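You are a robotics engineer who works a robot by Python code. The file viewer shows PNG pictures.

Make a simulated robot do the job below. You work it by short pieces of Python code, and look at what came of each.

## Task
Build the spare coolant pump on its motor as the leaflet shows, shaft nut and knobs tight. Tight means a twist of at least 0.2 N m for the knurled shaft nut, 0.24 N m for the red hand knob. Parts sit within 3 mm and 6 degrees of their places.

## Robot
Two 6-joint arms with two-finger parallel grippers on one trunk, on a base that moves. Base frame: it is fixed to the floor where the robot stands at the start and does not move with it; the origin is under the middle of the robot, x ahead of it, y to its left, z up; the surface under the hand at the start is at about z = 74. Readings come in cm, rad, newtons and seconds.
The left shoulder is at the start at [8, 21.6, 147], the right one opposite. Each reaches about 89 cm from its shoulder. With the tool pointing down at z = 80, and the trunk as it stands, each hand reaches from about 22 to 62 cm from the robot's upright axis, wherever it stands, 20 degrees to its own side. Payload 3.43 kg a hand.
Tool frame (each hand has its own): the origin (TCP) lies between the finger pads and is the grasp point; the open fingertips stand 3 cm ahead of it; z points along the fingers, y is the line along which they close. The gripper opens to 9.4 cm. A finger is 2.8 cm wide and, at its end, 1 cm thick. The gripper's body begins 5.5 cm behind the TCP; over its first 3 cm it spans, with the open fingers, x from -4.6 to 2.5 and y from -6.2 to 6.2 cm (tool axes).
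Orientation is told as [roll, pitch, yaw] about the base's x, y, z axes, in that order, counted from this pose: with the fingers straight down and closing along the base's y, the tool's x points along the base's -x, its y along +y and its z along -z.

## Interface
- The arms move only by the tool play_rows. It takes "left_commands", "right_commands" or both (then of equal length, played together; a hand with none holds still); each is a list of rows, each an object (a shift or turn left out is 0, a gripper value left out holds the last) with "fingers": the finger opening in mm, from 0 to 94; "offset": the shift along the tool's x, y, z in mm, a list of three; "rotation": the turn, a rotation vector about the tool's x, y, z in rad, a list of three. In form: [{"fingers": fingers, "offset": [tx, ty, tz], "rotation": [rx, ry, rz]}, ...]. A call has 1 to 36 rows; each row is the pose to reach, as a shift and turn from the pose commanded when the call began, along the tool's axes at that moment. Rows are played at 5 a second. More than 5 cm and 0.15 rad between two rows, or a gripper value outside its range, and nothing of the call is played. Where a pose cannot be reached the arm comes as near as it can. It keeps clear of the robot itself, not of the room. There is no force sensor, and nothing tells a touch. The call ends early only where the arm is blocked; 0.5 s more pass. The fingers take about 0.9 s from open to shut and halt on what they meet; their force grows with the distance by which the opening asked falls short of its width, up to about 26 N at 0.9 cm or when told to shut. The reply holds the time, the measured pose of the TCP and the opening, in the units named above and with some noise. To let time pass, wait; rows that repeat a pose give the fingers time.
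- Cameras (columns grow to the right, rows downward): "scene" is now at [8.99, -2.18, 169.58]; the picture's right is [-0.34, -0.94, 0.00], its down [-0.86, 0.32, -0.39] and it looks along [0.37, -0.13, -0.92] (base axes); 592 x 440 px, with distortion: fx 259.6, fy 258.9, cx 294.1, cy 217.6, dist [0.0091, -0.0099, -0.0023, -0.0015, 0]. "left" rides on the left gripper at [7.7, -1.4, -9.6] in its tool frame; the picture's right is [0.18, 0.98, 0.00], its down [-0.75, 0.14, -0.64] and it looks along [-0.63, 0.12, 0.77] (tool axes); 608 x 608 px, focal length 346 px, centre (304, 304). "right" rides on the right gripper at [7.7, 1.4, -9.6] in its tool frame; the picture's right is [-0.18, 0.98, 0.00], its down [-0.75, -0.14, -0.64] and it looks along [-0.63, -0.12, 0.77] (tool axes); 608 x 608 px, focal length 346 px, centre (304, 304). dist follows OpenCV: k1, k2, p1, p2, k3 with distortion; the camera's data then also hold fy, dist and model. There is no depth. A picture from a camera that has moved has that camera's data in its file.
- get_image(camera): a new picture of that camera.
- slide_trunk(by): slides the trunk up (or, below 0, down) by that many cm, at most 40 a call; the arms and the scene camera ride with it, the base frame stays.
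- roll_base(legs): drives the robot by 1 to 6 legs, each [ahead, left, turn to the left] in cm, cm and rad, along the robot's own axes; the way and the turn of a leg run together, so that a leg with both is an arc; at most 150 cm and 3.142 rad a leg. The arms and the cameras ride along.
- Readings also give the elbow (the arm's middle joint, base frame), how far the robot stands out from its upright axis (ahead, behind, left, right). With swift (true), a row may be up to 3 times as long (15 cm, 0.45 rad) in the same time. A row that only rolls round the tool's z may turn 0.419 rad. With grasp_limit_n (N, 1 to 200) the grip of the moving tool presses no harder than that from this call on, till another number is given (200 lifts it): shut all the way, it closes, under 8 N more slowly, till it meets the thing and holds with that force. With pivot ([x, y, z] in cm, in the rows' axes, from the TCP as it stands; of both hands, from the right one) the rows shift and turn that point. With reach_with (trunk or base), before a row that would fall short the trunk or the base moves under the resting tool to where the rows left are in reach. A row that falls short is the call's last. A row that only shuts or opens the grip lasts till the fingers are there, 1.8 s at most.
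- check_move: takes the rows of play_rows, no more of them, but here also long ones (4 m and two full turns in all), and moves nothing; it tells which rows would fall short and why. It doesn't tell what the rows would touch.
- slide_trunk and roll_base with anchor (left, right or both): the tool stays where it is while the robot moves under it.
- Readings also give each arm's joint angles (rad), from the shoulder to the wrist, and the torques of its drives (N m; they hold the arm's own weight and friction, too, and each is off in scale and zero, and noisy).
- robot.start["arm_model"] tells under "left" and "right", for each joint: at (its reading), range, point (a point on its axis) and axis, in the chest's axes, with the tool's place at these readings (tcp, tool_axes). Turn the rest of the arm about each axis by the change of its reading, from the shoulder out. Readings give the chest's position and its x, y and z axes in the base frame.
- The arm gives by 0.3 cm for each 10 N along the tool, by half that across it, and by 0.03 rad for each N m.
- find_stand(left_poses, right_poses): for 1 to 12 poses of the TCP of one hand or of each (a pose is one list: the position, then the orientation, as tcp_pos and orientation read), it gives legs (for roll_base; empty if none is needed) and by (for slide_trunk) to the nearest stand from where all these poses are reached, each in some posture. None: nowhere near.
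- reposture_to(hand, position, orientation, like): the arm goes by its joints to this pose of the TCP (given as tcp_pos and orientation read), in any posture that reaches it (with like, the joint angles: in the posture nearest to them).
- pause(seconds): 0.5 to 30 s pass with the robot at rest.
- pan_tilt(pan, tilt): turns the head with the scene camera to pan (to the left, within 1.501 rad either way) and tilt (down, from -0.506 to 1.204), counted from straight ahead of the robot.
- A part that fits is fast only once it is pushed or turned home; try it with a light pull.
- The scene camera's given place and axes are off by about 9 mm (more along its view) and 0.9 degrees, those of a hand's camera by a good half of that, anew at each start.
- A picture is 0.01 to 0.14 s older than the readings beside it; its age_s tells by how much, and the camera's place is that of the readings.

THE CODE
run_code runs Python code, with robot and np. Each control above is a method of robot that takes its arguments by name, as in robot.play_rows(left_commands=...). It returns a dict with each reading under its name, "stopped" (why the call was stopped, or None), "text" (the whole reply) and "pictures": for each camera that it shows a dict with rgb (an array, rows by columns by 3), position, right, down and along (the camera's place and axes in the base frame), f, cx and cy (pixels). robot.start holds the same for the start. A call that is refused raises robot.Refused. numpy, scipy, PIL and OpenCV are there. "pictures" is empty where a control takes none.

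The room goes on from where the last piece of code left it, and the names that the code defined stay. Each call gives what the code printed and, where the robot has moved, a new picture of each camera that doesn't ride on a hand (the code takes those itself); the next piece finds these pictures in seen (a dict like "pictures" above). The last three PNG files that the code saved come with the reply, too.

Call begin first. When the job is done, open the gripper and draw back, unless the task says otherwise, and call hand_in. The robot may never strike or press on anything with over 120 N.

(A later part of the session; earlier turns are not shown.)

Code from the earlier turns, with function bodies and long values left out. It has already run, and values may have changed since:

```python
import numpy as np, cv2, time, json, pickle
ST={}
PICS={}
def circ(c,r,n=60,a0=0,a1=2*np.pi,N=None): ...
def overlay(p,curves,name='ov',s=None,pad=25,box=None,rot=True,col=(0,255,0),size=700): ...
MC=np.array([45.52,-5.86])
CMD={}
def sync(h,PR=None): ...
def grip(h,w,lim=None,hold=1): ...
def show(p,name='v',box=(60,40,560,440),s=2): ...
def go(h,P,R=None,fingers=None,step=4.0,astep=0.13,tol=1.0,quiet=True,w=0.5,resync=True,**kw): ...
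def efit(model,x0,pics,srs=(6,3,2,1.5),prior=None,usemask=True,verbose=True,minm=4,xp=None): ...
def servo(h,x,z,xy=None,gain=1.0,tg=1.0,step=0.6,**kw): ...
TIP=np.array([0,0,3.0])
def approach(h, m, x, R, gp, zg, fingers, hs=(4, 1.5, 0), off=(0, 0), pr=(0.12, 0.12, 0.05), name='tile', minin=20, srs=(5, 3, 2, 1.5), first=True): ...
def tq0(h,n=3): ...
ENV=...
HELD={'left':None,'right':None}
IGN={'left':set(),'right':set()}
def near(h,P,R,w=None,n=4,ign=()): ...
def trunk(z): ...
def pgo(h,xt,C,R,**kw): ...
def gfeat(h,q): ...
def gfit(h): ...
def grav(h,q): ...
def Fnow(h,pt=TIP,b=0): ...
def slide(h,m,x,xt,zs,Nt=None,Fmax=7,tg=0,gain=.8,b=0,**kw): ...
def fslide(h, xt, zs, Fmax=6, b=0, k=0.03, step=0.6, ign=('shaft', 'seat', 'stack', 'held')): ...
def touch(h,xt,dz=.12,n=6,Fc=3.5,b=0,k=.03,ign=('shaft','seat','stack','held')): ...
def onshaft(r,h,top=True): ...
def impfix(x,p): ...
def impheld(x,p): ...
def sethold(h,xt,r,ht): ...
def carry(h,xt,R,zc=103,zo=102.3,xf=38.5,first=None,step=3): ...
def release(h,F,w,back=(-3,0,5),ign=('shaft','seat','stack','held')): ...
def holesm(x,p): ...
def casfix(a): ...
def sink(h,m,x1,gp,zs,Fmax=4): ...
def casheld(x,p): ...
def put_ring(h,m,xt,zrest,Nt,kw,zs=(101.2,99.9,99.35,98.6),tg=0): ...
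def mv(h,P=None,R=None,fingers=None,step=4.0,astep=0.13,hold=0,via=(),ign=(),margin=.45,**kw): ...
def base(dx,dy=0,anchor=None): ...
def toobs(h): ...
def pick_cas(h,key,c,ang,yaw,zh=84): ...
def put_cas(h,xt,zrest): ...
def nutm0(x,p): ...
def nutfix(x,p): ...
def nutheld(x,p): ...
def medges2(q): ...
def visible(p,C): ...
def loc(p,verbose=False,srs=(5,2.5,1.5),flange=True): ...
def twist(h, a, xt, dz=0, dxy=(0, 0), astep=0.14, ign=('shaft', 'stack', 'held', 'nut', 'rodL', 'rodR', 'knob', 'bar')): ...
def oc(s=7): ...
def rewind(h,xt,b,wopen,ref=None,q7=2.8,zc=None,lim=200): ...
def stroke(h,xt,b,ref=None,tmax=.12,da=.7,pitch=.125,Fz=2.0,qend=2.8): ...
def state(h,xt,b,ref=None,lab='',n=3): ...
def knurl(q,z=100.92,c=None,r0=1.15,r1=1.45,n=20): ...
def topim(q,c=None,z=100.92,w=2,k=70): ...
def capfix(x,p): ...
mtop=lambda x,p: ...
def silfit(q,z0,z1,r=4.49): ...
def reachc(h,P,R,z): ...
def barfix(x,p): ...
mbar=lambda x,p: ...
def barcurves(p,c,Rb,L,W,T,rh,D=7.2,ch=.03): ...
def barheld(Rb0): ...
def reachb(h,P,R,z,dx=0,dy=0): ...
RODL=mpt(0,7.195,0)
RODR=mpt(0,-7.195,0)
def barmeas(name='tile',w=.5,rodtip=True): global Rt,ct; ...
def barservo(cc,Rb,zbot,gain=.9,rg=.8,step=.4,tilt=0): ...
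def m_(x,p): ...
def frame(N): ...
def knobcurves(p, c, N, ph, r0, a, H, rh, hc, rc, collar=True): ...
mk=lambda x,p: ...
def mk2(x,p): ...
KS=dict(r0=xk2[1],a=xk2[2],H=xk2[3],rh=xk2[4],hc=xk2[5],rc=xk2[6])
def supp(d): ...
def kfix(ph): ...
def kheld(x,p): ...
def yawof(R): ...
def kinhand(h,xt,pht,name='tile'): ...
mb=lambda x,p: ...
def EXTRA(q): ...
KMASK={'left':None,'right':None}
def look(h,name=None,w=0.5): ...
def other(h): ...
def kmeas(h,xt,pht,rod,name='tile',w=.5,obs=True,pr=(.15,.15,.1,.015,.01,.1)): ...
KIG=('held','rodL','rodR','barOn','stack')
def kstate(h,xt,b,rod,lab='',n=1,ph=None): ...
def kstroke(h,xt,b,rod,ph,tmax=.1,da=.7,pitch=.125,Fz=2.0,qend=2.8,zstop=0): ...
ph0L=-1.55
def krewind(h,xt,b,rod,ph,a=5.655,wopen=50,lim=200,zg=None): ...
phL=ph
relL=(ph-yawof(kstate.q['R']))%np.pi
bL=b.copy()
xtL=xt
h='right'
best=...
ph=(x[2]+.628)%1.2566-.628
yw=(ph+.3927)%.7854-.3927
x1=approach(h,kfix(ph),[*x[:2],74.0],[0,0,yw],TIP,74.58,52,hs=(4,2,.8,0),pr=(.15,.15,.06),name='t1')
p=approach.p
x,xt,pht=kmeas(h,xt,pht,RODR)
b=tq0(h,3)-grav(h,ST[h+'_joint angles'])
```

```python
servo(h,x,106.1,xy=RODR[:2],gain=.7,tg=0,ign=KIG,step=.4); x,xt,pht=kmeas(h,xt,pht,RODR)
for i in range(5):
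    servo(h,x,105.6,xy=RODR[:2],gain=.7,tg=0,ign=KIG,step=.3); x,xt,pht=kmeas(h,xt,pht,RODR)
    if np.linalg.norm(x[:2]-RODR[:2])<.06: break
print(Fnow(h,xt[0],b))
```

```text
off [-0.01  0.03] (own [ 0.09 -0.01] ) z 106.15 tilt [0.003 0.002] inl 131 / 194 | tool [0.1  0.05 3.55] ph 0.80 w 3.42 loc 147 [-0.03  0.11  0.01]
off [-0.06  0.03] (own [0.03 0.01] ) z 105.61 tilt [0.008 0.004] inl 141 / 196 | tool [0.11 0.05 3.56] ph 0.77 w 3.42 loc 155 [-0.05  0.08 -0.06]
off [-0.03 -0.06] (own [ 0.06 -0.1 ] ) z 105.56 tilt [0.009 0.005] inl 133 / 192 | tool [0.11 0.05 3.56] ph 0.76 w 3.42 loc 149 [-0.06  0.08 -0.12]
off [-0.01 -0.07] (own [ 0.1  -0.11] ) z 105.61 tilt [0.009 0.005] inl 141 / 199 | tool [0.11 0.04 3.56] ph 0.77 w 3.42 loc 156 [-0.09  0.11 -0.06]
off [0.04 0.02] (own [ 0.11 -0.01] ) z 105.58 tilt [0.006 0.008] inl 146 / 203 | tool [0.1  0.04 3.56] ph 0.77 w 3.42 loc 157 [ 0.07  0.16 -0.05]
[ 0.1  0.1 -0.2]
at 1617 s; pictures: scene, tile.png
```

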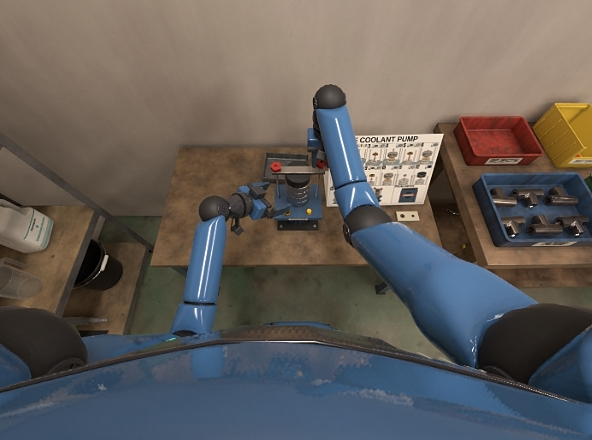

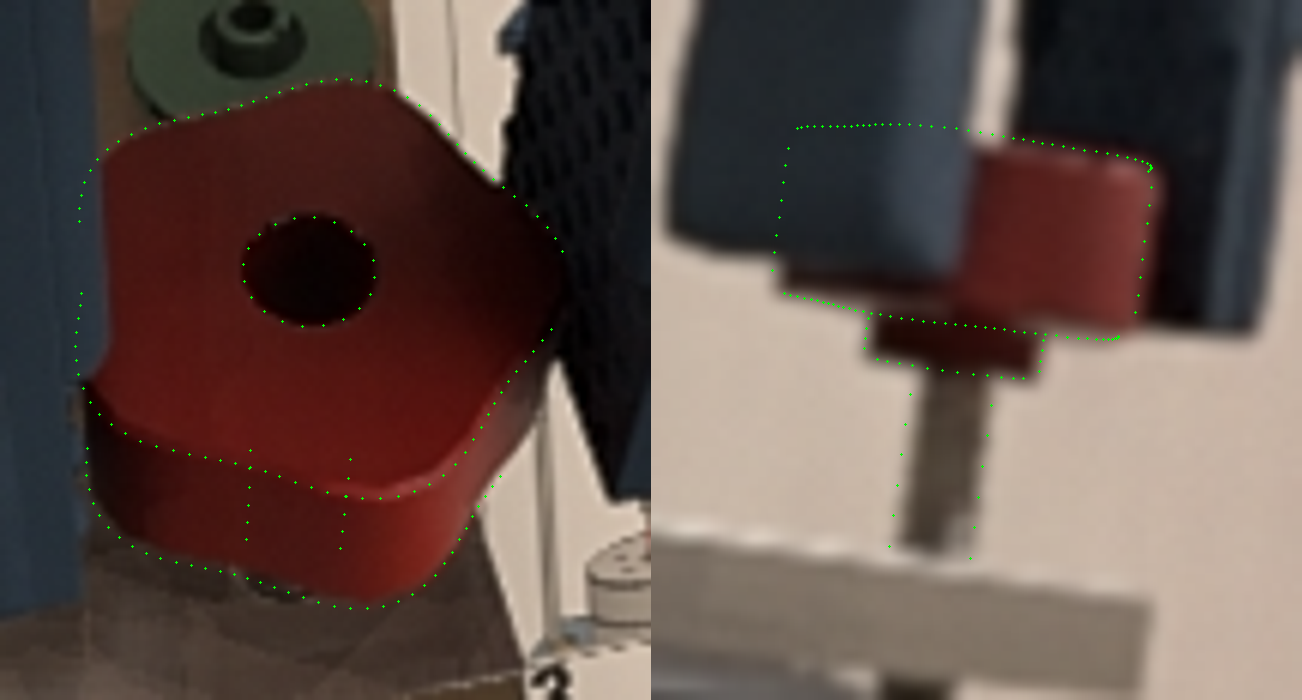

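```python
for i in range(10):
    F=Fnow(h,xt[0],b)
    d=np.r_[np.clip((RODR[:2]-x[:2])*.3,-.05,.05) if x[2]>105.3 else np.clip(.025*F[:2]*(np.abs(F[:2])>1),-.1,.1),-.14 if x[2]>105.05 else -.22]
    mv(h,CMD[h][0]+d,step=.15,ign=KIG); x,xt,pht=kmeas(h,xt,pht,RODR); F=Fnow(h,xt[0],b); print('    F',F)
    if F[2]>2.5: break
```

```text
off [0.05 0.02] (own [ 0.14 -0.01] ) z 105.52 tilt [0.009 0.008] inl 146 / 204 | tool [0.1  0.04 3.56] ph 0.76 w 3.42 loc 149 [-0.    0.14 -0.  ]
    F [-0.5  0.   0.6]
off [-0.05  0.03] (own [0.03 0.  ] ) z 105.42 tilt [0.009 0.008] inl 155 / 209 | tool [0.1  0.04 3.56] ph 0.76 w 3.42 loc 153 [-0.07  0.03 -0.  ]
    F [-0.7  0.2  0.8]
off [-0.06  0.06] (own [0.02 0.03] ) z 105.17 tilt [0.011 0.007] inl 136 / 211 | tool [0.1  0.03 3.57] ph 0.75 w 3.42 loc 147 [ 0.02  0.06 -0.06]
    F [-2.   1.7 -0.7]
off [-0.09  0.03] (own [-0. -0.] ) z 105.05 tilt [0.01  0.006] inl 147 / 205 | tool [0.1  0.04 3.57] ph 0.75 w 3.42 loc 156 [-0.06  0.11  0.02]
    F [-1.3  1.7  0.3]
off [-0.1   0.04] (own [-0.01  0.  ] ) z 104.84 tilt [0.013 0.007] inl 137 / 199 | tool [0.11 0.05 3.57] ph 0.75 w 3.42 loc 150 [0.   0.13 0.02]
    F [-0.6  0.1  0.1]
off [-0.08  0.06] (own [-0.01  0.03] ) z 104.62 tilt [0.014 0.007] inl 128 / 194 | tool [0.1  0.04 3.58] ph 0.75 w 3.42 loc 149 [-0.03  0.12 -0.  ]
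    F [-0.4  0.2 -0.1]
off [-0.12  0.07] (own [-0.06  0.05] ) z 104.35 tilt [0.012 0.01 ] inl 115 / 194 | tool [0.1  0.03 3.59] ph 0.72 w 3.43 loc 153 [ 0.    0.14 -0.04]
    F [-1.9  0.3 -1.3]
off [-0.12  0.07] (own [-0.06  0.05] ) z 104.34 tilt [0.011 0.011] inl 125 / 199 | tool [0.09 0.02 3.59] ph 0.71 w 3.43 loc 151 [ 0.    0.14 -0.04]
    F [-1.2 -0.2  3. ]
at 1626 s; pictures: scene, tile.png
```

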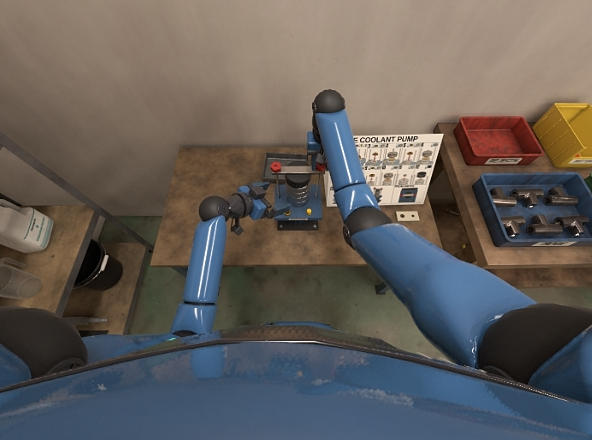

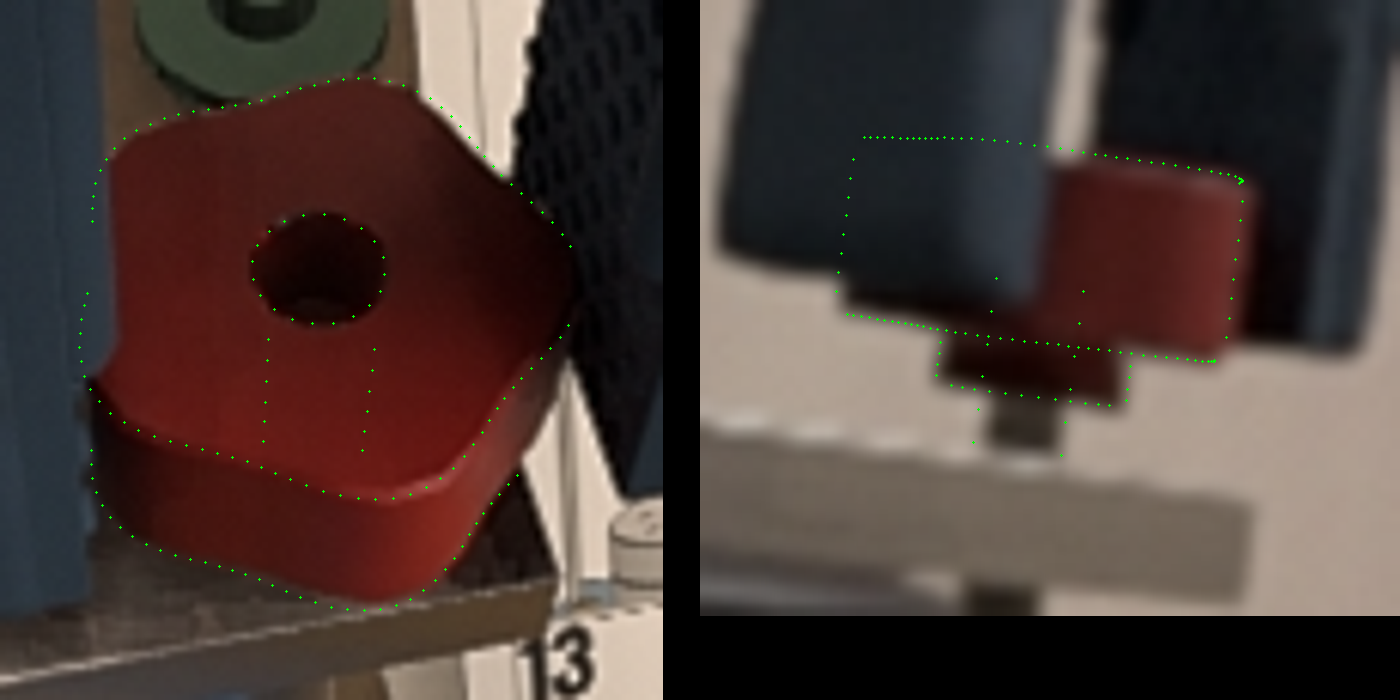

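```python
P0=CMD[h][0]
print([ (round(float(yw),1),near(h,P0,[0,0,yw],5.0,n=2,ign=('held','rodR','barOn','stack'))) for yw in np.linspace(-2.6,3.1,8)])
xt=(np.array([0.0,-.01,3.6]),np.array([0,0,-1.]))
ph=.76; ph0R=ph
r,ph=kstroke(h,xt,b,RODR,ph,tmax=.15); print(r,'turns',(ph0R-ph)/2/np.pi)
if r=='end':
    ph=krewind(h,xt,b,RODR,ph,a=5.5)
    r,ph=kstroke(h,xt,b,RODR,ph,da=.95,tmax=.15); print(r,'turns',(ph0R-ph)/2/np.pi)
show(look('left','obs',0),'v',box=(200,240,330,350),s=6)
```

```text
[(-2.6, {'knobLon': 8.49, 'rodL': 9.89}), (-1.8, {'knobLon': 10.85, 'otherhand': 11.57}), (-1.0, {'knobLon': 9.5, 'rodL': 10.9}), (-0.2, {'knobLon': 8.46, 'rodL': 9.86}), (0.7, {'knobLon': 8.67, 'rodL': 10.06}), (1.5, {'knobLon': 10.95, 'otherhand': 11.68}), (2.3, {'knobLon': 9.15, 'rodL': 10.55}), (3.1, {'knobLon': 8.6, 'rodL': 10.0})]
 q7 0.92 off [-0.04  0.06] z 104.31 F [-0.8 -0.   3.2] t7 0.03 w 3.43 loc 106 knob ph 0.057 rel -0.497 z 104.19 off [-0.01  0.07] inl 85
 q7 1.62 off [-0.06  0.07] z 104.27 F [-0.6 -0.3  3.4] t7 0.07 w 3.43 loc 51 knob ph -0.636 rel -0.492 z 104.16 off [-0.05  0.08] inl 108
 q7 2.32 off [0.03 0.02] z 104.41 F [1.6 1.6 1.9] t7 0.03 w 3.43 loc 119 knob ph -1.337 rel -0.493 z 104.33 off [0.06 0.02] inl 88
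 q7 2.80 off [0.07 0.05] z 104.44 F [1.6 1.  3.7] t7 0.03 w 3.43 loc 135 knob ph -1.814 rel -0.490 z 104.34 off [0.1  0.03] inl 98
end turns 0.40964179357058916
open q7 -2.70 off [-0.02 -0.03] z 104.25 F [ 0.1 -0.2  0.9] t7 0.06 w 5.04 loc 125 knob ph -1.818 rel 0.293 z 104.17 off [0.02 0.  ] inl 109
shut q7 -2.70 off [0.01 0.03] z 104.33 F [ 2.2 -0.1  2. ] t7 0.06 w 3.46 loc 113 knob ph -1.829 rel 0.281 z 104.19 off [0.02 0.  ] inl 92
 q7 -1.75 off [0.02 0.02] z 104.35 F [ 0.1 -2.1  3.4] t7 0.05 w 3.46 loc 121 knob ph -2.782 rel 0.282 z 104.24 off [-0.   -0.01] inl 86
 q7 -0.80 off [0.   0.04] z 104.33 F [-0.5  0.1  0.8] t7 -0.02 w 3.46 loc 126 knob ph -3.718 rel 0.290 z 104.22 off [-0.03  0.04] inl 98
 q7 0.14 off [-0.04  0.02] z 104.28 F [-0.7  2.2  0.8] t7 -0.02 w 3.46 loc 156 knob ph -4.686 rel 0.274 z 104.21 off [-0.07  0.05] inl 71
 q7 1.10 off [-0.04  0.07] z 104.24 F [-0.5 -0.1  1. ] t7 -0.00 w 3.46 loc 72 knob ph -5.616 rel 0.293 z 104.08 off [-0.02  0.07] inl 90
 q7 2.05 off [-0.    0.05] z 104.33 F [-0.4  2.1  1.3] t7 -0.00 w 3.46 loc 79 knob ph -6.562 rel 0.296 z 104.24 off [0.04 0.07] inl 111
 q7 2.81 off [0.07 0.04] z 104.36 F [-0.1 -0.6  1.8] t7 -0.02 w 3.46 loc 138 knob ph -7.332 rel 0.284 z 104.24 off [0.1  0.02] inl 93
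end turns 1.2879068328651586
at 1659 s; pictures: scene, v.png
```

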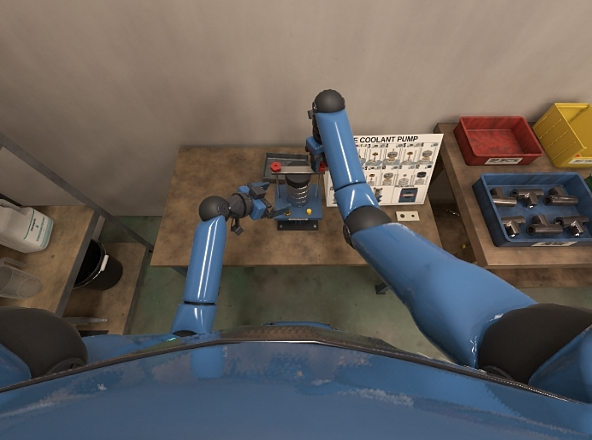

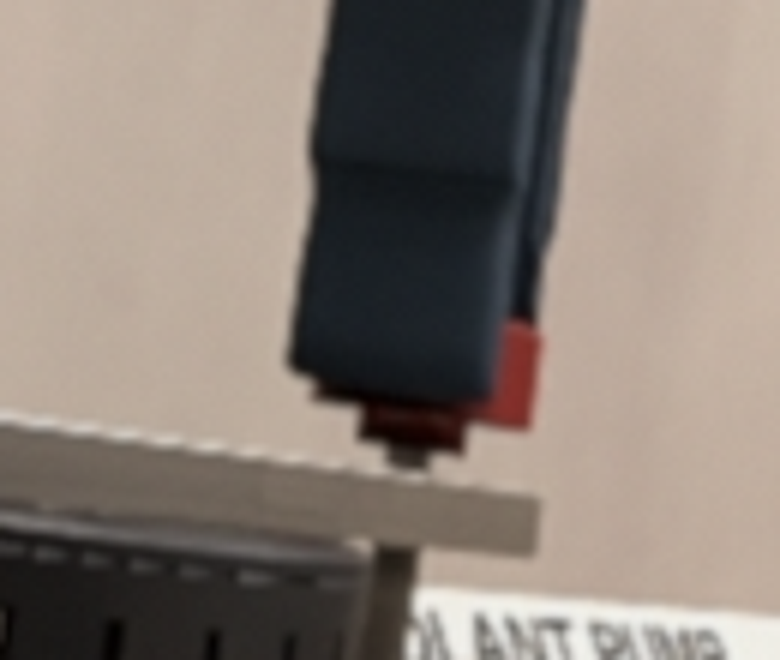

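```python
ph=krewind(h,xt,b,RODR,ph,a=5.186)
r,ph=kstroke(h,xt,b,RODR,ph,da=.95,tmax=.15); print(r,'turns',(ph0R-ph)/2/np.pi)
if r=='end':
    a=5.498 if ST['right_gripper_width']<3.28 else 5.498-.157
    ph=krewind(h,xt,b,RODR,ph,a=a)
    r,ph=kstroke(h,xt,b,RODR,ph,da=.95,tmax=.15); print(r,'turns',(ph0R-ph)/2/np.pi)
show(look('left','obs',0),'v',box=(200,240,330,350),s=6)
```

```text
open q7 -2.38 off [-0.1  -0.01] z 104.12 F [-0.  -0.3  0.8] t7 0.06 w 5.03 loc 114 knob ph -7.325 rel 0.134 z 104.08 off [ 0.03 -0.01] inl 102
shut q7 -2.38 off [-0.07  0.1 ] z 104.14 F [ 2.3  0.9 -0.9] t7 0.03 w 3.35 loc 112 knob ph -7.321 rel 0.137 z 104.09 off [-0.02  0.03] inl 82
 q7 -1.44 off [0.01 0.11] z 104.11 F [-0.1 -0.3  0.9] t7 -0.03 w 3.35 loc 114 knob ph -8.266 rel 0.135 z 104.06 off [-0.    0.04] inl 90
 q7 -0.48 off [0.04 0.05] z 104.09 F [-0.5 -0.2  0.7] t7 -0.01 w 3.35 loc 120 knob ph -9.204 rel 0.148 z 104.03 off [-0.02  0.03] inl 85
 q7 0.46 off [0.04 0.  ] z 104.04 F [-0.6 -2.2  1.2] t7 -0.02 w 3.35 loc 143 knob ph -10.136 rel 0.168 z 104.01 off [-0.04  0.04] inl 81
 q7 1.42 off [-0.01  0.06] z 104.16 F [-0.6 -0.2  1.2] t7 -0.02 w 3.33 loc 58 knob ph -11.095 rel 0.159 z 104.13 off [-0.02  0.14] inl 87
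 q7 2.36 off [-0.02 -0.05] z 104.11 F [-0.5  2.   1.5] t7 -0.03 w 3.33 loc 110 knob ph -12.043 rel 0.158 z 104.09 off [0.06 0.01] inl 94
 q7 2.81 off [0.   0.01] z 104.14 F [-0.1 -0.6  1.7] t7 -0.05 w 3.33 loc 141 knob ph -12.496 rel 0.146 z 104.11 off [0.09 0.02] inl 83
end turns 2.1097304357906834
open q7 -2.54 off [-0.06  0.04] z 103.98 F [ 0.  -0.3  0.6] t7 0.05 w 5.05 loc 117 knob ph -12.499 rel -0.173 z 103.96 off [ 0.03 -0.02] inl 97
shut q7 -2.54 off [-0.1   0.04] z 104.06 F [-0.4 -0.1  1.3] t7 -0.00 w 3.18 loc 123 knob ph -12.475 rel -0.150 z 103.99 off [ 0.03 -0.03] inl 76
 q7 -1.58 off [-0.03  0.18] z 104.04 F [-0.4  2.2  0.7] t7 0.02 w 3.18 loc 130 knob ph -13.429 rel -0.150 z 103.96 off [-0.01  0.03] inl 78
 q7 -0.64 off [0.08 0.12] z 104.02 F [ 2.3 -0.3  1.5] t7 -0.02 w 3.18 loc 120 knob ph -14.379 rel -0.152 z 103.94 off [-0.02  0.03] inl 83
 q7 0.32 off [0.12 0.03] z 103.97 F [ 2.2 -1.9  2. ] t7 0.06 w 3.18 loc 147 knob ph -15.339 rel -0.156 z 103.92 off [-0.05  0.07] inl 90
 q7 1.26 off [ 0.03 -0.05] z 103.95 F [ 0.1 -2.4  1.9] t7 0.02 w 3.18 loc 58 knob ph -16.271 rel -0.143 z 103.91 off [-0.02  0.11] inl 84
 q7 2.21 off [-0.04 -0.11] z 104.04 F [-0.7 -0.2  1.6] t7 0.01 w 3.18 loc 112 knob ph -17.217 rel -0.139 z 103.99 off [0.03 0.02] inl 95
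 q7 2.81 off [-0.06 -0.03] z 104.06 F [-2.4 -0.3  3.5] t7 0.04 w 3.18 loc 139 knob ph -17.831 rel -0.161 z 103.99 off [0.09 0.02] inl 91
end turns 2.9589079893896635
at 1709 s; pictures: scene, v.png
```

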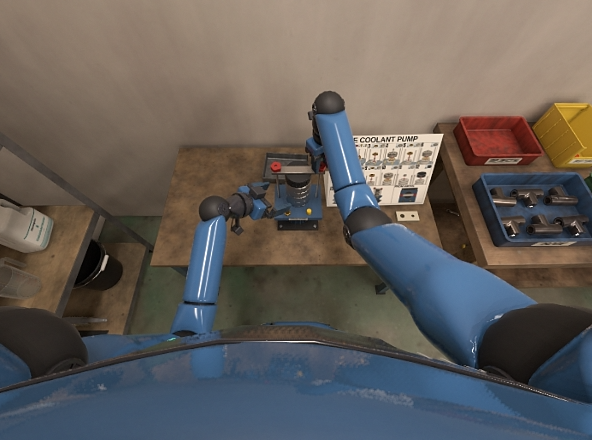

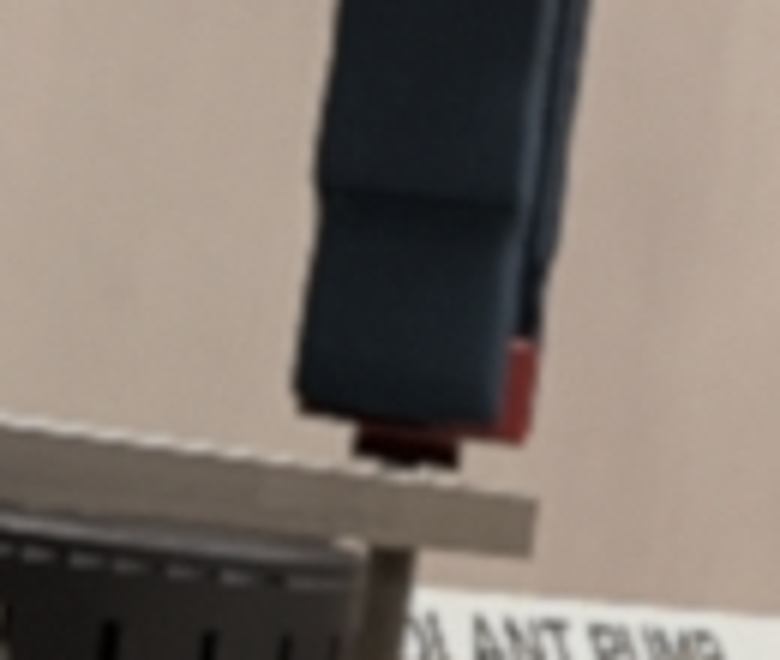

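```python
ph=krewind(h,xt,b,RODR,ph,a=5.498)
r,ph=kstroke(h,xt,b,RODR,ph,da=.6,tmax=.13); print(r,'turns',(ph0R-ph)/2/np.pi)
show(look('left','obs',0),'v',box=(190,240,420,360),s=5)
```

```text
open q7 -2.70 off [-0.05 -0.01] z 103.93 F [ 0.1 -0.3  0.5] t7 0.05 w 5.04 loc 106 knob ph -17.840 rel 0.611 z 103.84 off [0.   0.01] inl 111
shut q7 -2.70 off [-0.05  0.04] z 103.90 F [-0.7  1.3 -1.5] t7 0.02 w 3.2 loc 119 knob ph -17.842 rel 0.609 z 103.83 off [-0.    0.02] inl 85
 q7 -2.09 off [-0.04  0.09] z 103.89 F [ 2.2 -0.3  2. ] t7 -0.07 w 3.2 loc 122 knob ph -18.436 rel 0.616 z 103.84 off [-0.02  0.04] inl 75
 q7 -1.50 off [0.   0.08] z 103.90 F [-0.5 -0.3  0.8] t7 -0.07 w 3.2 loc 119 knob ph -19.033 rel 0.615 z 103.85 off [-0.01  0.03] inl 75
 q7 -0.89 off [0.04 0.09] z 103.89 F [-0.5 -0.3  2.5] t7 0.06 w 3.2 loc 113 knob ph -19.647 rel 0.609 z 103.83 off [0.01 0.05] inl 78
 q7 -0.29 off [0.03 0.03] z 103.86 F [-0.4 -2.2  1. ] t7 -0.03 w 3.2 loc 153 knob ph -20.246 rel 0.607 z 103.83 off [-0.04  0.01] inl 80
 q7 0.30 off [0.03 0.04] z 103.83 F [-0.5 -0.1  0.7] t7 -0.01 w 3.2 loc 140 knob ph -20.854 rel 0.597 z 103.76 off [-0.    0.06] inl 80
 q7 0.91 off [0.   0.02] z 103.82 F [-0.6  0.1  3.1] t7 0.05 w 3.2 loc 105 knob ph -21.456 rel 0.601 z 103.79 off [-0.03  0.09] inl 79
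 q7 1.51 off [-0.03  0.02] z 103.78 F [-0.6 -0.2  1.4] t7 -0.06 w 3.2 loc 49 knob ph -22.048 rel 0.607 z 103.72 off [-0.04  0.06] inl 87
 q7 2.10 off [-0.01 -0.01] z 103.90 F [-0.6 -0.4  1.4] t7 -0.07 w 3.2 loc 98 knob ph -22.640 rel 0.612 z 103.85 off [0.02 0.02] inl 100
 q7 2.71 off [0.01 0.02] z 103.93 F [-0.6 -0.5  3.4] t7 0.03 w 3.2 loc 128 knob ph -23.235 rel 0.622 z 103.89 off [0.07 0.03] inl 90
 q7 2.80 off [0.01 0.01] z 103.93 F [-0.5  1.2  3.3] t7 0.05 w 3.2 loc 138 knob ph -23.327 rel 0.621 z 103.88 off [0.07 0.02] inl 91
end turns 3.833492425638971
at 1739 s; pictures: scene, v.png
```

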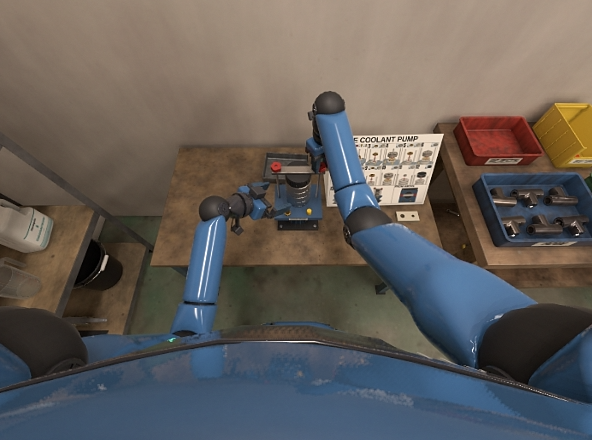

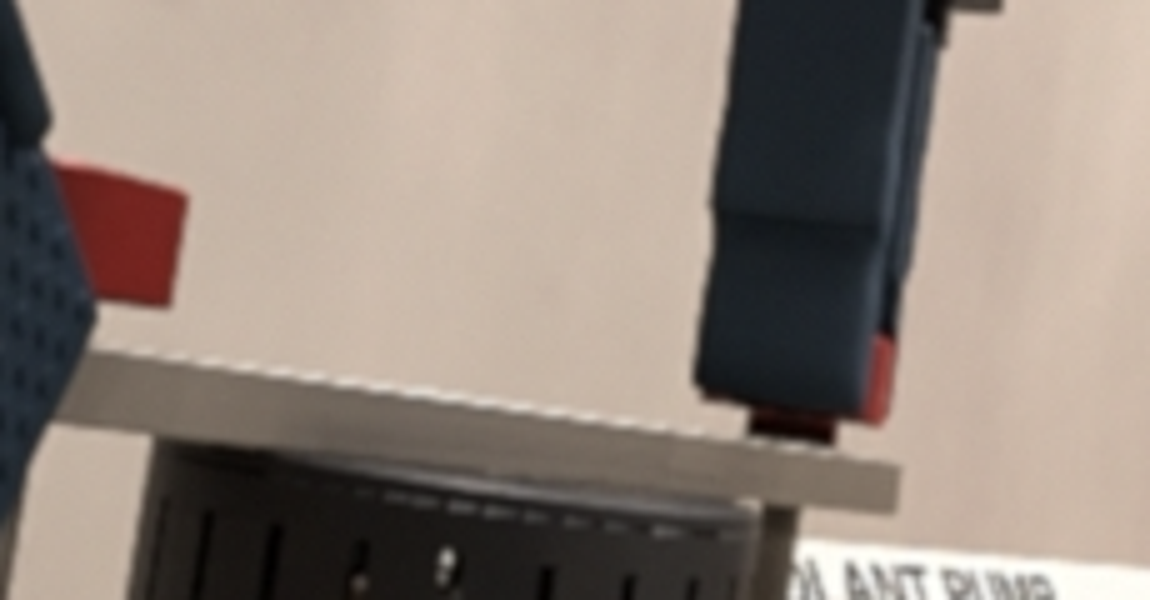

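```python
ph=krewind(h,xt,b,RODR,ph,a=4.712)
r,ph=kstroke(h,xt,b,RODR,ph,da=.25,tmax=.14); print(r,'turns',(ph0R-ph)/2/np.pi)
show(look('left','obs',0),'v',box=(190,240,420,360),s=5)
```

```text
open q7 -1.91 off [-0.05  0.32] z 103.64 F [ 0.1 -0.3  0.6] t7 0.05 w 5.01 loc 88 knob ph -23.330 rel -0.321 z 103.65 off [-0.07  0.24] inl 94
open q7 -1.92 off [-0.   -0.15] z 103.91 F [-0.  -0.2  0.1] t7 0.01 w 5.01 loc 119 knob ph -23.320 rel -0.315 z 103.84 off [ 0.   -0.01] inl 96
shut q7 -1.92 off [ 0.1  -0.11] z 103.89 F [ 3.1  0.9 -1.3] t7 0.03 w 3.22 loc 121 knob ph -23.327 rel -0.328 z 103.81 off [ 0.   -0.01] inl 75
 q7 -1.67 off [ 0.06 -0.14] z 103.86 F [ 1.7 -0.5  1.7] t7 -0.02 w 3.22 loc 117 knob ph -23.569 rel -0.320 z 103.77 off [-0.01 -0.01] inl 82
 q7 -1.42 off [ 0.02 -0.16] z 103.82 F [-0.8 -0.3  0.9] t7 0.01 w 3.22 loc 116 knob ph -23.816 rel -0.318 z 103.75 off [-0.   -0.03] inl 75
 q7 -1.17 off [-0.03 -0.15] z 103.84 F [-2.7 -0.2  0.8] t7 0.09 w 3.22 loc 122 knob ph -24.071 rel -0.324 z 103.77 off [-0.01 -0.01] inl 77
 q7 -0.92 off [-0.05 -0.13] z 103.87 F [-2.9 -0.2  0.6] t7 0.09 w 3.22 loc 115 knob ph -24.294 rel -0.294 z 103.81 off [-0.02  0.  ] inl 79
 q7 -0.67 off [-0.11 -0.12] z 103.86 F [-3.1 -0.1  2.3] t7 0.10 w 3.22 loc 110 knob ph -24.560 rel -0.313 z 103.77 off [-0.03 -0.  ] inl 82
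 q7 -0.42 off [-0.15 -0.09] z 103.85 F [-3.3  1.7  2. ] t7 0.11 w 3.22 loc 134 knob ph -24.803 rel -0.306 z 103.77 off [-0.06  0.  ] inl 88
 q7 -0.17 off [-0.18 -0.05] z 103.84 F [-2.9  1.8  2.3] t7 0.12 w 3.22 loc 157 knob ph -25.077 rel -0.329 z 103.83 off [-0.13  0.01] inl 91
 q7 0.08 off [-0.2  -0.01] z 103.84 F [-1.1  2.1  2.5] t7 0.14 w 3.22 loc 142 knob ph -25.322 rel -0.324 z 103.84 off [-0.14  0.05] inl 84
 q7 0.33 off [-0.19  0.06] z 103.82 F [-2.8  2.2  2.6] t7 0.13 w 3.22 loc 146 knob ph -25.567 rel -0.321 z 103.79 off [-0.09  0.09] inl 72
 q7 0.58 off [-0.2   0.08] z 103.82 F [-0.5  2.5  0.5] t7 0.16 w 3.22 loc 133 knob ph -25.826 rel -0.326 z 103.82 off [-0.12  0.1 ] inl 74
torque turns 4.231270617420593
at 1763 s; pictures: scene, v.png
```

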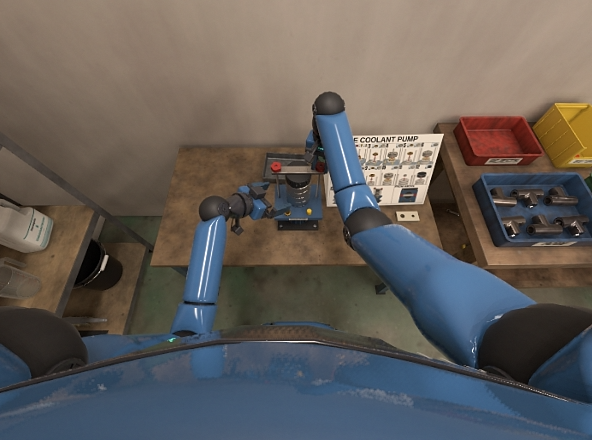

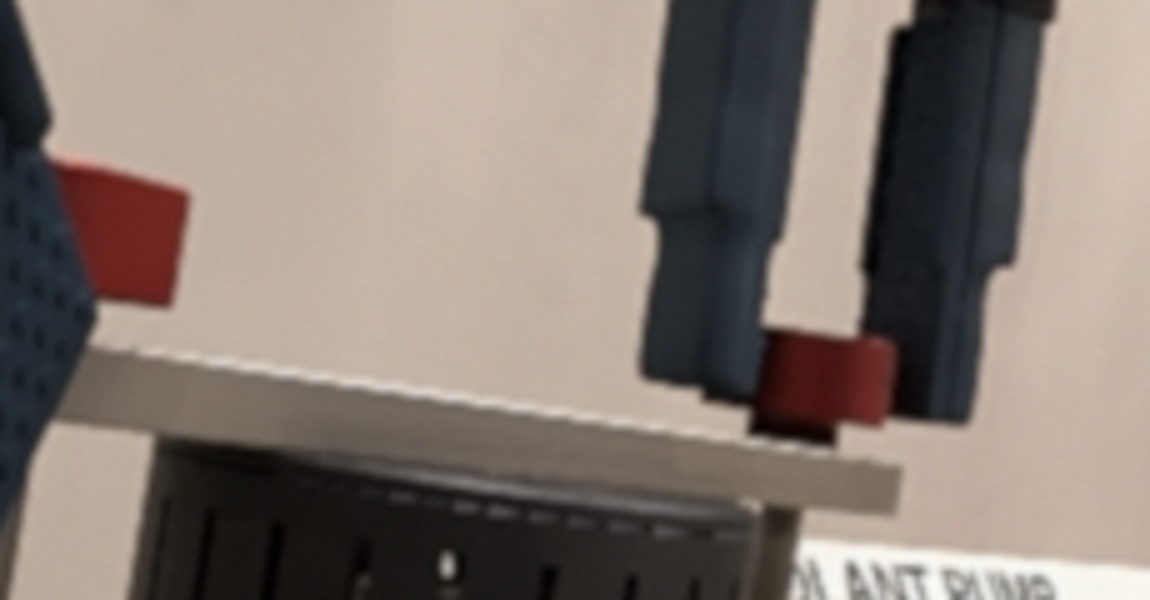

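```python
phR=ph; relR=(ph-yawof(kstate.q['R']))%(np.pi/4); bR=b.copy(); xtR=xt; print(relR)
def kleave(h):
    s=1 if h=='left' else -1; rod=RODL if s==1 else RODR
    grip(h,54); HELD[h]=None; sync(h)
    mv(h,CMD[h][0]+[0,0,3],step=1,ign=KIG+('knobLon','knobRon'))
    KMASK[h]=np.r_[rod[:2],103.8]
    q7=ST[h+'_joint angles'][6]; a=(0.25-q7)*s
    if abs(a)>1.0: twist(h,np.clip(a,-2.9,2.9),(np.array([0,0,3.5]),))
    go(h,[41,rod[1]+s*5,109],[0,-.5,-s*.5],fingers=94,w=0)
    go(h,[34.3,rod[1]+s*1.5,104.5],[0,-.95,-s*.85],via=[([35,rod[1]+s*4,106.5],[0,-.85,-s*.75])])
def kaway(h):
    s=1 if h=='left' else -1
    go(h,[35,MC[1]+s*19,104],[0,-.9,-s*.9],w=0)
def kcome(h,xt,b,ph,rel,q7=1.0,per=np.pi/4):
    s=1 if h=='left' else -1; rod=RODL if s==1 else RODR
    q1=-.3 if s==1 else -.22
    y0=(q7*s+q1) if s==1 else (-q1+q7); y0=q7+q1 if s==1 else q7-q1
    yw=y0+((ph-rel-y0+per/2)%per-per/2)
    go(h,[41,rod[1]+s*6,109.5],[0,-.45,-s*.3],fingers=54,w=0,via=[([35,rod[1]+s*6,107.5],[0,-.8,-s*.6])])
    pgo(h,xt,[*rod[:2],106.6],[0,0,0],step=2)
    twist(h,yw,xt); KMASK[h]=None
    for z in (105.2,104.2,103.85):
        q=loc(look(h)); c=q['tcp']+q['R']@xt[0]
        mv(h,CMD[h][0]+np.r_[(rod[:2]-c[:2])*.8,z-c[2]],step=.8,ign=KIG+('knobLon','knobRon'),margin=.2)
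    sethold(h,xt,1.75,2.05)
    for i in range(3):
        c,F,t7=kstate(h,xt,b,rod,'open',ph=ph); d=np.r_[rod[:2]-c[:2],103.85-c[2]]
        if np.abs(d).max()<.09: break
        mv(h,CMD[h][0]+d*.6,ign=KIG+('knobLon','knobRon'))
    return kstate.x[5]
ENV['knobRon']=('c',RODR,1.76,103.77,105.85)
kaway('left')
kleave('right')
h='left'; xt=xtL; b=bL
ph=kcome(h,xt,b,phL,relL,q7=1.5)
show(look('right','obs',0),'v',box=(180,220,440,360),s=5)
```

```text
0.45986225102680844
open q7 1.12 off [-0.01 -0.01] z 103.76 F [-0.1 -0.2  0.4] t7 -0.03 w 5.35 loc 87 knob ph -24.775 rel -0.474 z 103.73 off [-0.02  0.03] inl 125
open q7 1.12 off [ 0.02 -0.01] z 103.83 F [ 0.2  0.1 -0.1] t7 -0.06 w 5.35 loc 88 knob ph -24.774 rel -0.473 z 103.75 off [-0.03  0.02] inl 128
at 1782 s; pictures: scene, v.png
```

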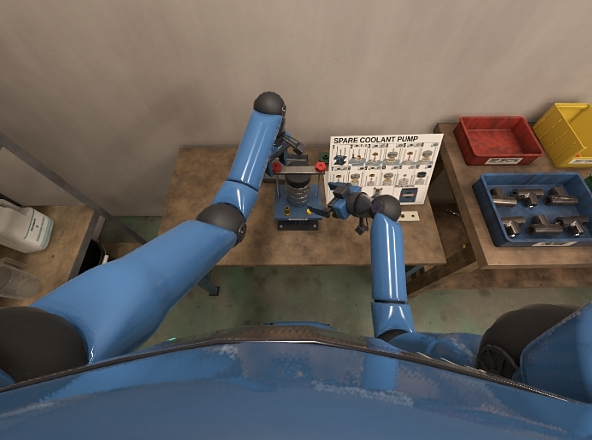

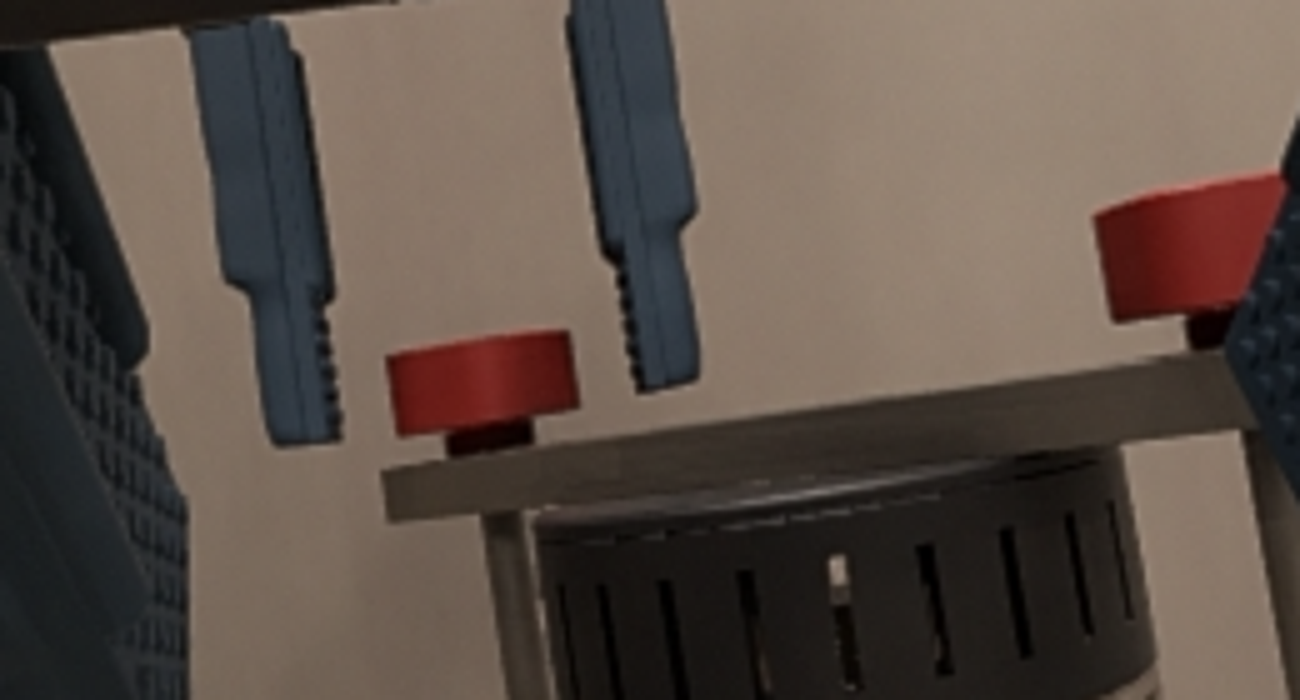

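```python
grip(h,0,lim=200); c,F,t7=kstate(h,xt,b,RODL,'shut',ph=ph); ph=kstate.x[5]
xt=(kstate.q['R'].T@(np.r_[RODL[:2],c[2]]-kstate.q['tcp']),xt[1]); print(xt[0])
r,ph=kstroke(h,xt,b,RODL,ph,da=.25,tmax=.26,pitch=.06,Fz=1.5); print(r,'turns',(ph0L-ph)/2/np.pi)
show(look('right','obs',0),'v',box=(180,220,440,360),s=5)
```

```text
shut q7 1.12 off [-0.02  0.05] z 103.84 F [-0.4  0.7  1.4] t7 -0.01 w 3.2 loc 88 knob ph -24.772 rel -0.471 z 103.73 off [-0.02  0.04] inl 113
[-0.014 -0.059  3.54 ]
 q7 0.88 off [-0.01 -0.01] z 103.84 F [-0.3  0.2  1.8] t7 -0.05 w 3.2 loc 115 knob ph -25.022 rel -0.475 z 103.74 off [-0.03  0.03] inl 105
 q7 0.63 off [-0.01 -0.02] z 103.81 F [-0.3 -2.3  0.9] t7 -0.05 w 3.2 loc 104 knob ph -25.268 rel -0.472 z 103.71 off [-0.03  0.02] inl 103
 q7 0.38 off [-0.02 -0.03] z 103.81 F [-2.4 -1.7  1.4] t7 -0.03 w 3.2 loc 109 knob ph -25.513 rel -0.465 z 103.70 off [-0.01  0.02] inl 108
 q7 0.13 off [-0.01 -0.06] z 103.80 F [-2.3 -0.4  1.4] t7 -0.08 w 3.2 loc 142 knob ph -25.762 rel -0.468 z 103.68 off [ 0.01 -0.02] inl 94
 q7 -0.12 off [-0.03 -0.03] z 103.82 F [-0.4  0.3  1.1] t7 -0.09 w 3.2 loc 150 knob ph -26.005 rel -0.461 z 103.71 off [-0.02  0.01] inl 81
 q7 -0.37 off [-0.04 -0.01] z 103.84 F [-0.6  2.3  0.7] t7 -0.15 w 3.2 loc 130 knob ph -26.286 rel -0.493 z 103.72 off [-0.    0.02] inl 80
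 q7 -0.62 off [-0.05  0.01] z 103.84 F [-0.4  0.3  1.4] t7 -0.10 w 3.2 loc 137 knob ph -26.513 rel -0.470 z 103.73 off [-0.01  0.03] inl 83
 q7 -0.87 off [-0.06  0.02] z 103.85 F [-0.4  0.6  1.8] t7 -0.15 w 3.2 loc 135 knob ph -26.772 rel -0.478 z 103.73 off [-0.01  0.03] inl 80
 q7 -1.12 off [-0.07  0.04] z 103.86 F [-2.   0.2 -0.9] t7 -0.21 w 3.2 loc 135 knob ph -27.028 rel -0.483 z 103.77 off [-0.02  0.05] inl 93
 q7 -1.37 off [-0.06  0.05] z 103.85 F [-0.8  2.7  2.1] t7 -0.22 w 3.2 loc 136 knob ph -27.273 rel -0.477 z 103.73 off [-0.02  0.05] inl 105
 q7 -1.62 off [-0.05  0.07] z 103.85 F [-0.6  2.4  0.7] t7 -0.22 w 3.2 loc 129 knob ph -27.532 rel -0.484 z 103.75 off [-0.01  0.06] inl 113
 q7 -1.86 off [-0.11 -0.05] z 103.82 F [-0.8 -1.4  0.7] t7 -0.34 w 3.36 loc 134 knob ph -27.543 rel -0.257 z 103.74 off [-0.01  0.02] inl 95
torque turns 4.136943577620672
at 1799 s; pictures: scene, v.png
```

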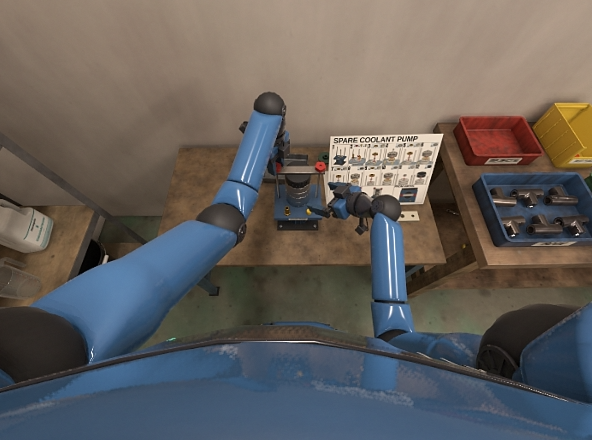

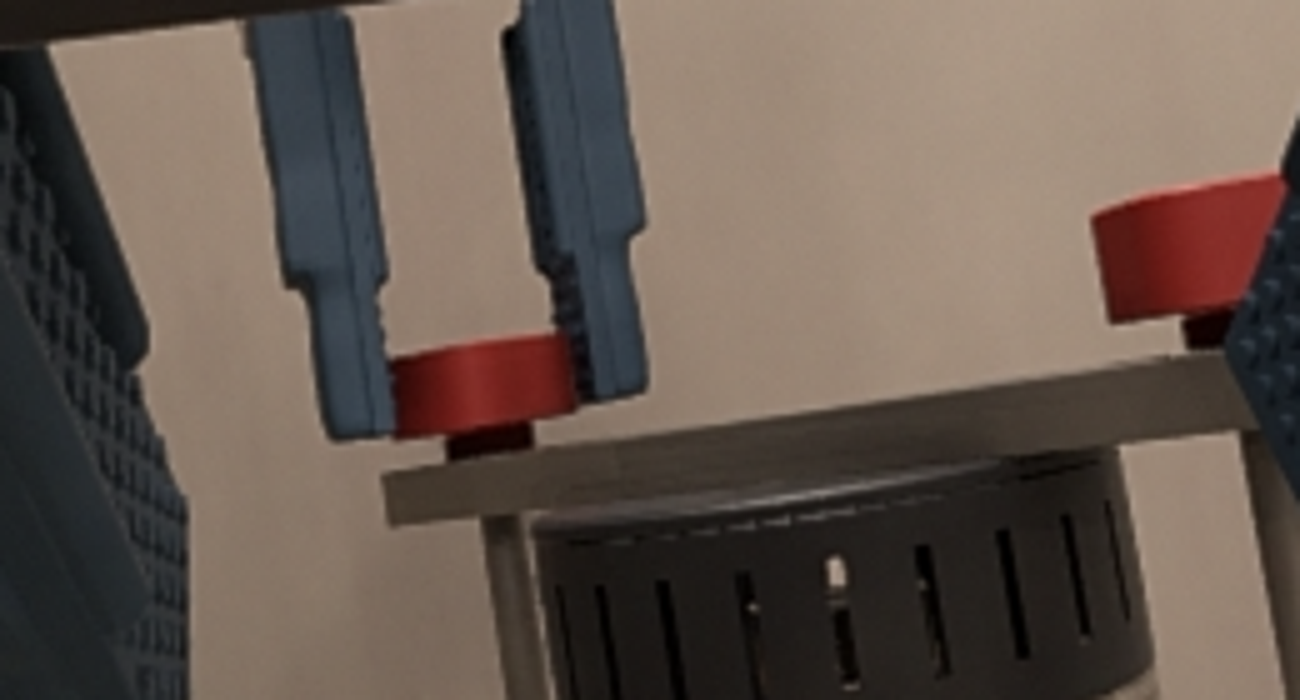

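```python
def kflat(h,xt,b,rod,ph,rel,extra=0):
    q=kstate.q; a=((ph-rel-yawof(q['R']))+.3927)%.7854-.3927+extra
    grip(h,50); HELD[h]=None
    xt=(np.array([-.02,-.01,xt[0][2]]),xt[1])
    q=loc(look(h)); c=q['tcp']+q['R']@xt[0]
    twist(h,a,xt,dxy=(rod[:2]-c[:2])*.5); sethold(h,xt,1.75,2.05)
    for i in range(3):
        c,F,t7=kstate(h,xt,b,rod,'open',ph=ph,n=2); d=np.r_[rod[:2]-c[:2],103.85-c[2]]
        if np.abs(d).max()<.09: break
        mv(h,CMD[h][0]+d*.6,ign=KIG+('knobLon','knobRon'))
    grip(h,0,lim=200); c,F,t7=kstate(h,xt,b,rod,'shut',ph=ph,n=2)
    return (kstate.q['R'].T@(np.r_[rod[:2],c[2]]-kstate.q['tcp']),xt[1]),kstate.x[5]
def kramp(h,xt,b,rod,ph,da=.025,n=8,tstop=.5):
    for i in range(n):
        twist(h,-da,xt); c,F,t7=kstate(h,xt,b,rod,ph=ph,n=2); ph=kstate.x[5]
        if abs(t7)>tstop or ST[h+'_gripper_width']>3.31: break
    return ph
xt,ph=kflat(h,xt,b,RODL,ph,relL,extra=.7854*2)
ph=kramp(h,xt,b,RODL,ph,n=9)
```

```text
open q7 -0.08 off [-0.01  0.04] z 103.71 F [-0.   0.1  0.1] t7 -0.05 w 4.99 loc 152 knob ph -27.535 rel 0.481 z 103.71 off [-0.04  0.01] inl 104
open q7 -0.08 off [-0.01  0.03] z 103.71 F [0.1 0.1 0.2] t7 -0.02 w 4.99 loc 150 knob ph -27.537 rel 0.479 z 103.71 off [-0.04  0.01] inl 108
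open q7 -0.08 off [ 0.03 -0.03] z 103.81 F [0.1 0.1 0.5] t7 -0.05 w 4.99 loc 151 knob ph -27.536 rel 0.480 z 103.72 off [-0.05  0.  ] inl 109
shut q7 -0.08 off [-0.01  0.  ] z 103.85 F [-0.6  0.5  1.6] t7 -0.04 w 3.22 loc 158 knob ph -27.565 rel 0.452 z 103.67 off [0.01 0.  ] inl 79
 q7 -0.09 off [0.01 0.  ] z 103.85 F [-0.5  3.2 -0.9] t7 -0.57 w 3.22 loc 157 knob ph -27.566 rel 0.460 z 103.66 off [0.01 0.01] inl 78
at 1811 s; pictures: scene
```

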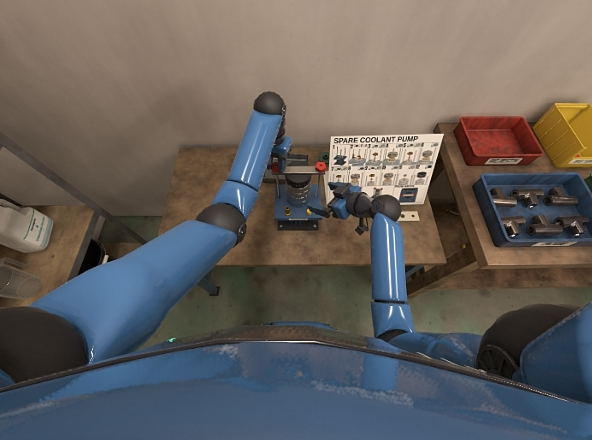

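```python
phL=-27.54
twist(h,.02,xt); 
kaway('right')
kleave('left')
h='right'; xt=xtR; b=bR
ph=kcome(h,xt,b,phR,relR,q7=.8)
grip(h,0,lim=200); c,F,t7=kstate(h,xt,b,RODR,'shut',ph=ph,n=2); ph=kstate.x[5]
xt=(kstate.q['R'].T@(np.r_[RODR[:2],c[2]]-kstate.q['tcp']),xt[1]); print(xt[0])
ph=kramp(h,xt,b,RODR,ph,da=.02,n=6,tstop=.42)
show(look('left','obs',0),'v',box=(190,240,420,360),s=5)
```

```text
open q7 -0.99 off [-0.04 -0.07] z 103.75 F [-0.  -0.1  0.1] t7 0.02 w 5.4 loc 123 knob ph -25.826 rel 0.610 z 103.71 off [-0.03  0.  ] inl 109
open q7 -0.99 off [ 0.1  -0.07] z 103.84 F [ 0.1 -0.1  0.1] t7 -0.00 w 5.4 loc 107 knob ph -25.826 rel 0.612 z 103.72 off [-0.03 -0.01] inl 114
open q7 -0.99 off [0.03 0.03] z 103.91 F [ 0.1 -0.1 -0. ] t7 0.01 w 5.4 loc 128 knob ph -25.824 rel 0.613 z 103.75 off [-0.04 -0.02] inl 106
shut q7 -0.99 off [0.04 0.07] z 103.91 F [-1.2 -0.  -2.1] t7 0.00 w 3.2 loc 120 knob ph -25.817 rel 0.619 z 103.79 off [-0.    0.03] inl 73
[0.082 0.    3.6  ]
 q7 -0.98 off [-0.01 -0.  ] z 103.90 F [ 1.4  0.2 -1.4] t7 0.17 w 3.2 loc 123 knob ph -25.831 rel 0.619 z 103.78 off [-0.02  0.02] inl 68
 q7 -0.95 off [-0.01  0.01] z 103.90 F [ 1.7  0.1 -1.3] t7 0.18 w 3.2 loc 115 knob ph -25.853 rel 0.619 z 103.79 off [-0.01  0.03] inl 72
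 q7 -0.93 off [-0.    0.01] z 103.91 F [ 1.2  0.3 -4. ] t7 0.17 w 3.2 loc 118 knob ph -25.876 rel 0.617 z 103.79 off [-0.01  0.03] inl 70
 q7 -0.92 off [-0.    0.01] z 103.90 F [ 3.2  0.1 -1.5] t7 0.16 w 3.2 loc 115 knob ph -25.894 rel 0.620 z 103.78 off [-0.01  0.03] inl 73
 q7 -0.89 off [0.   0.02] z 103.90 F [ 3.2  0.2 -1.6] t7 0.17 w 3.2 loc 122 knob ph -25.914 rel 0.618 z 103.78 off [0.01 0.04] inl 73
 q7 -0.88 off [-0.01  0.02] z 103.89 F [ 3.3  0.2 -1.5] t7 0.19 w 3.2 loc 118 knob ph -25.933 rel 0.616 z 103.76 off [-0.01  0.04] inl 72
at 1843 s; pictures: scene, v.png
```

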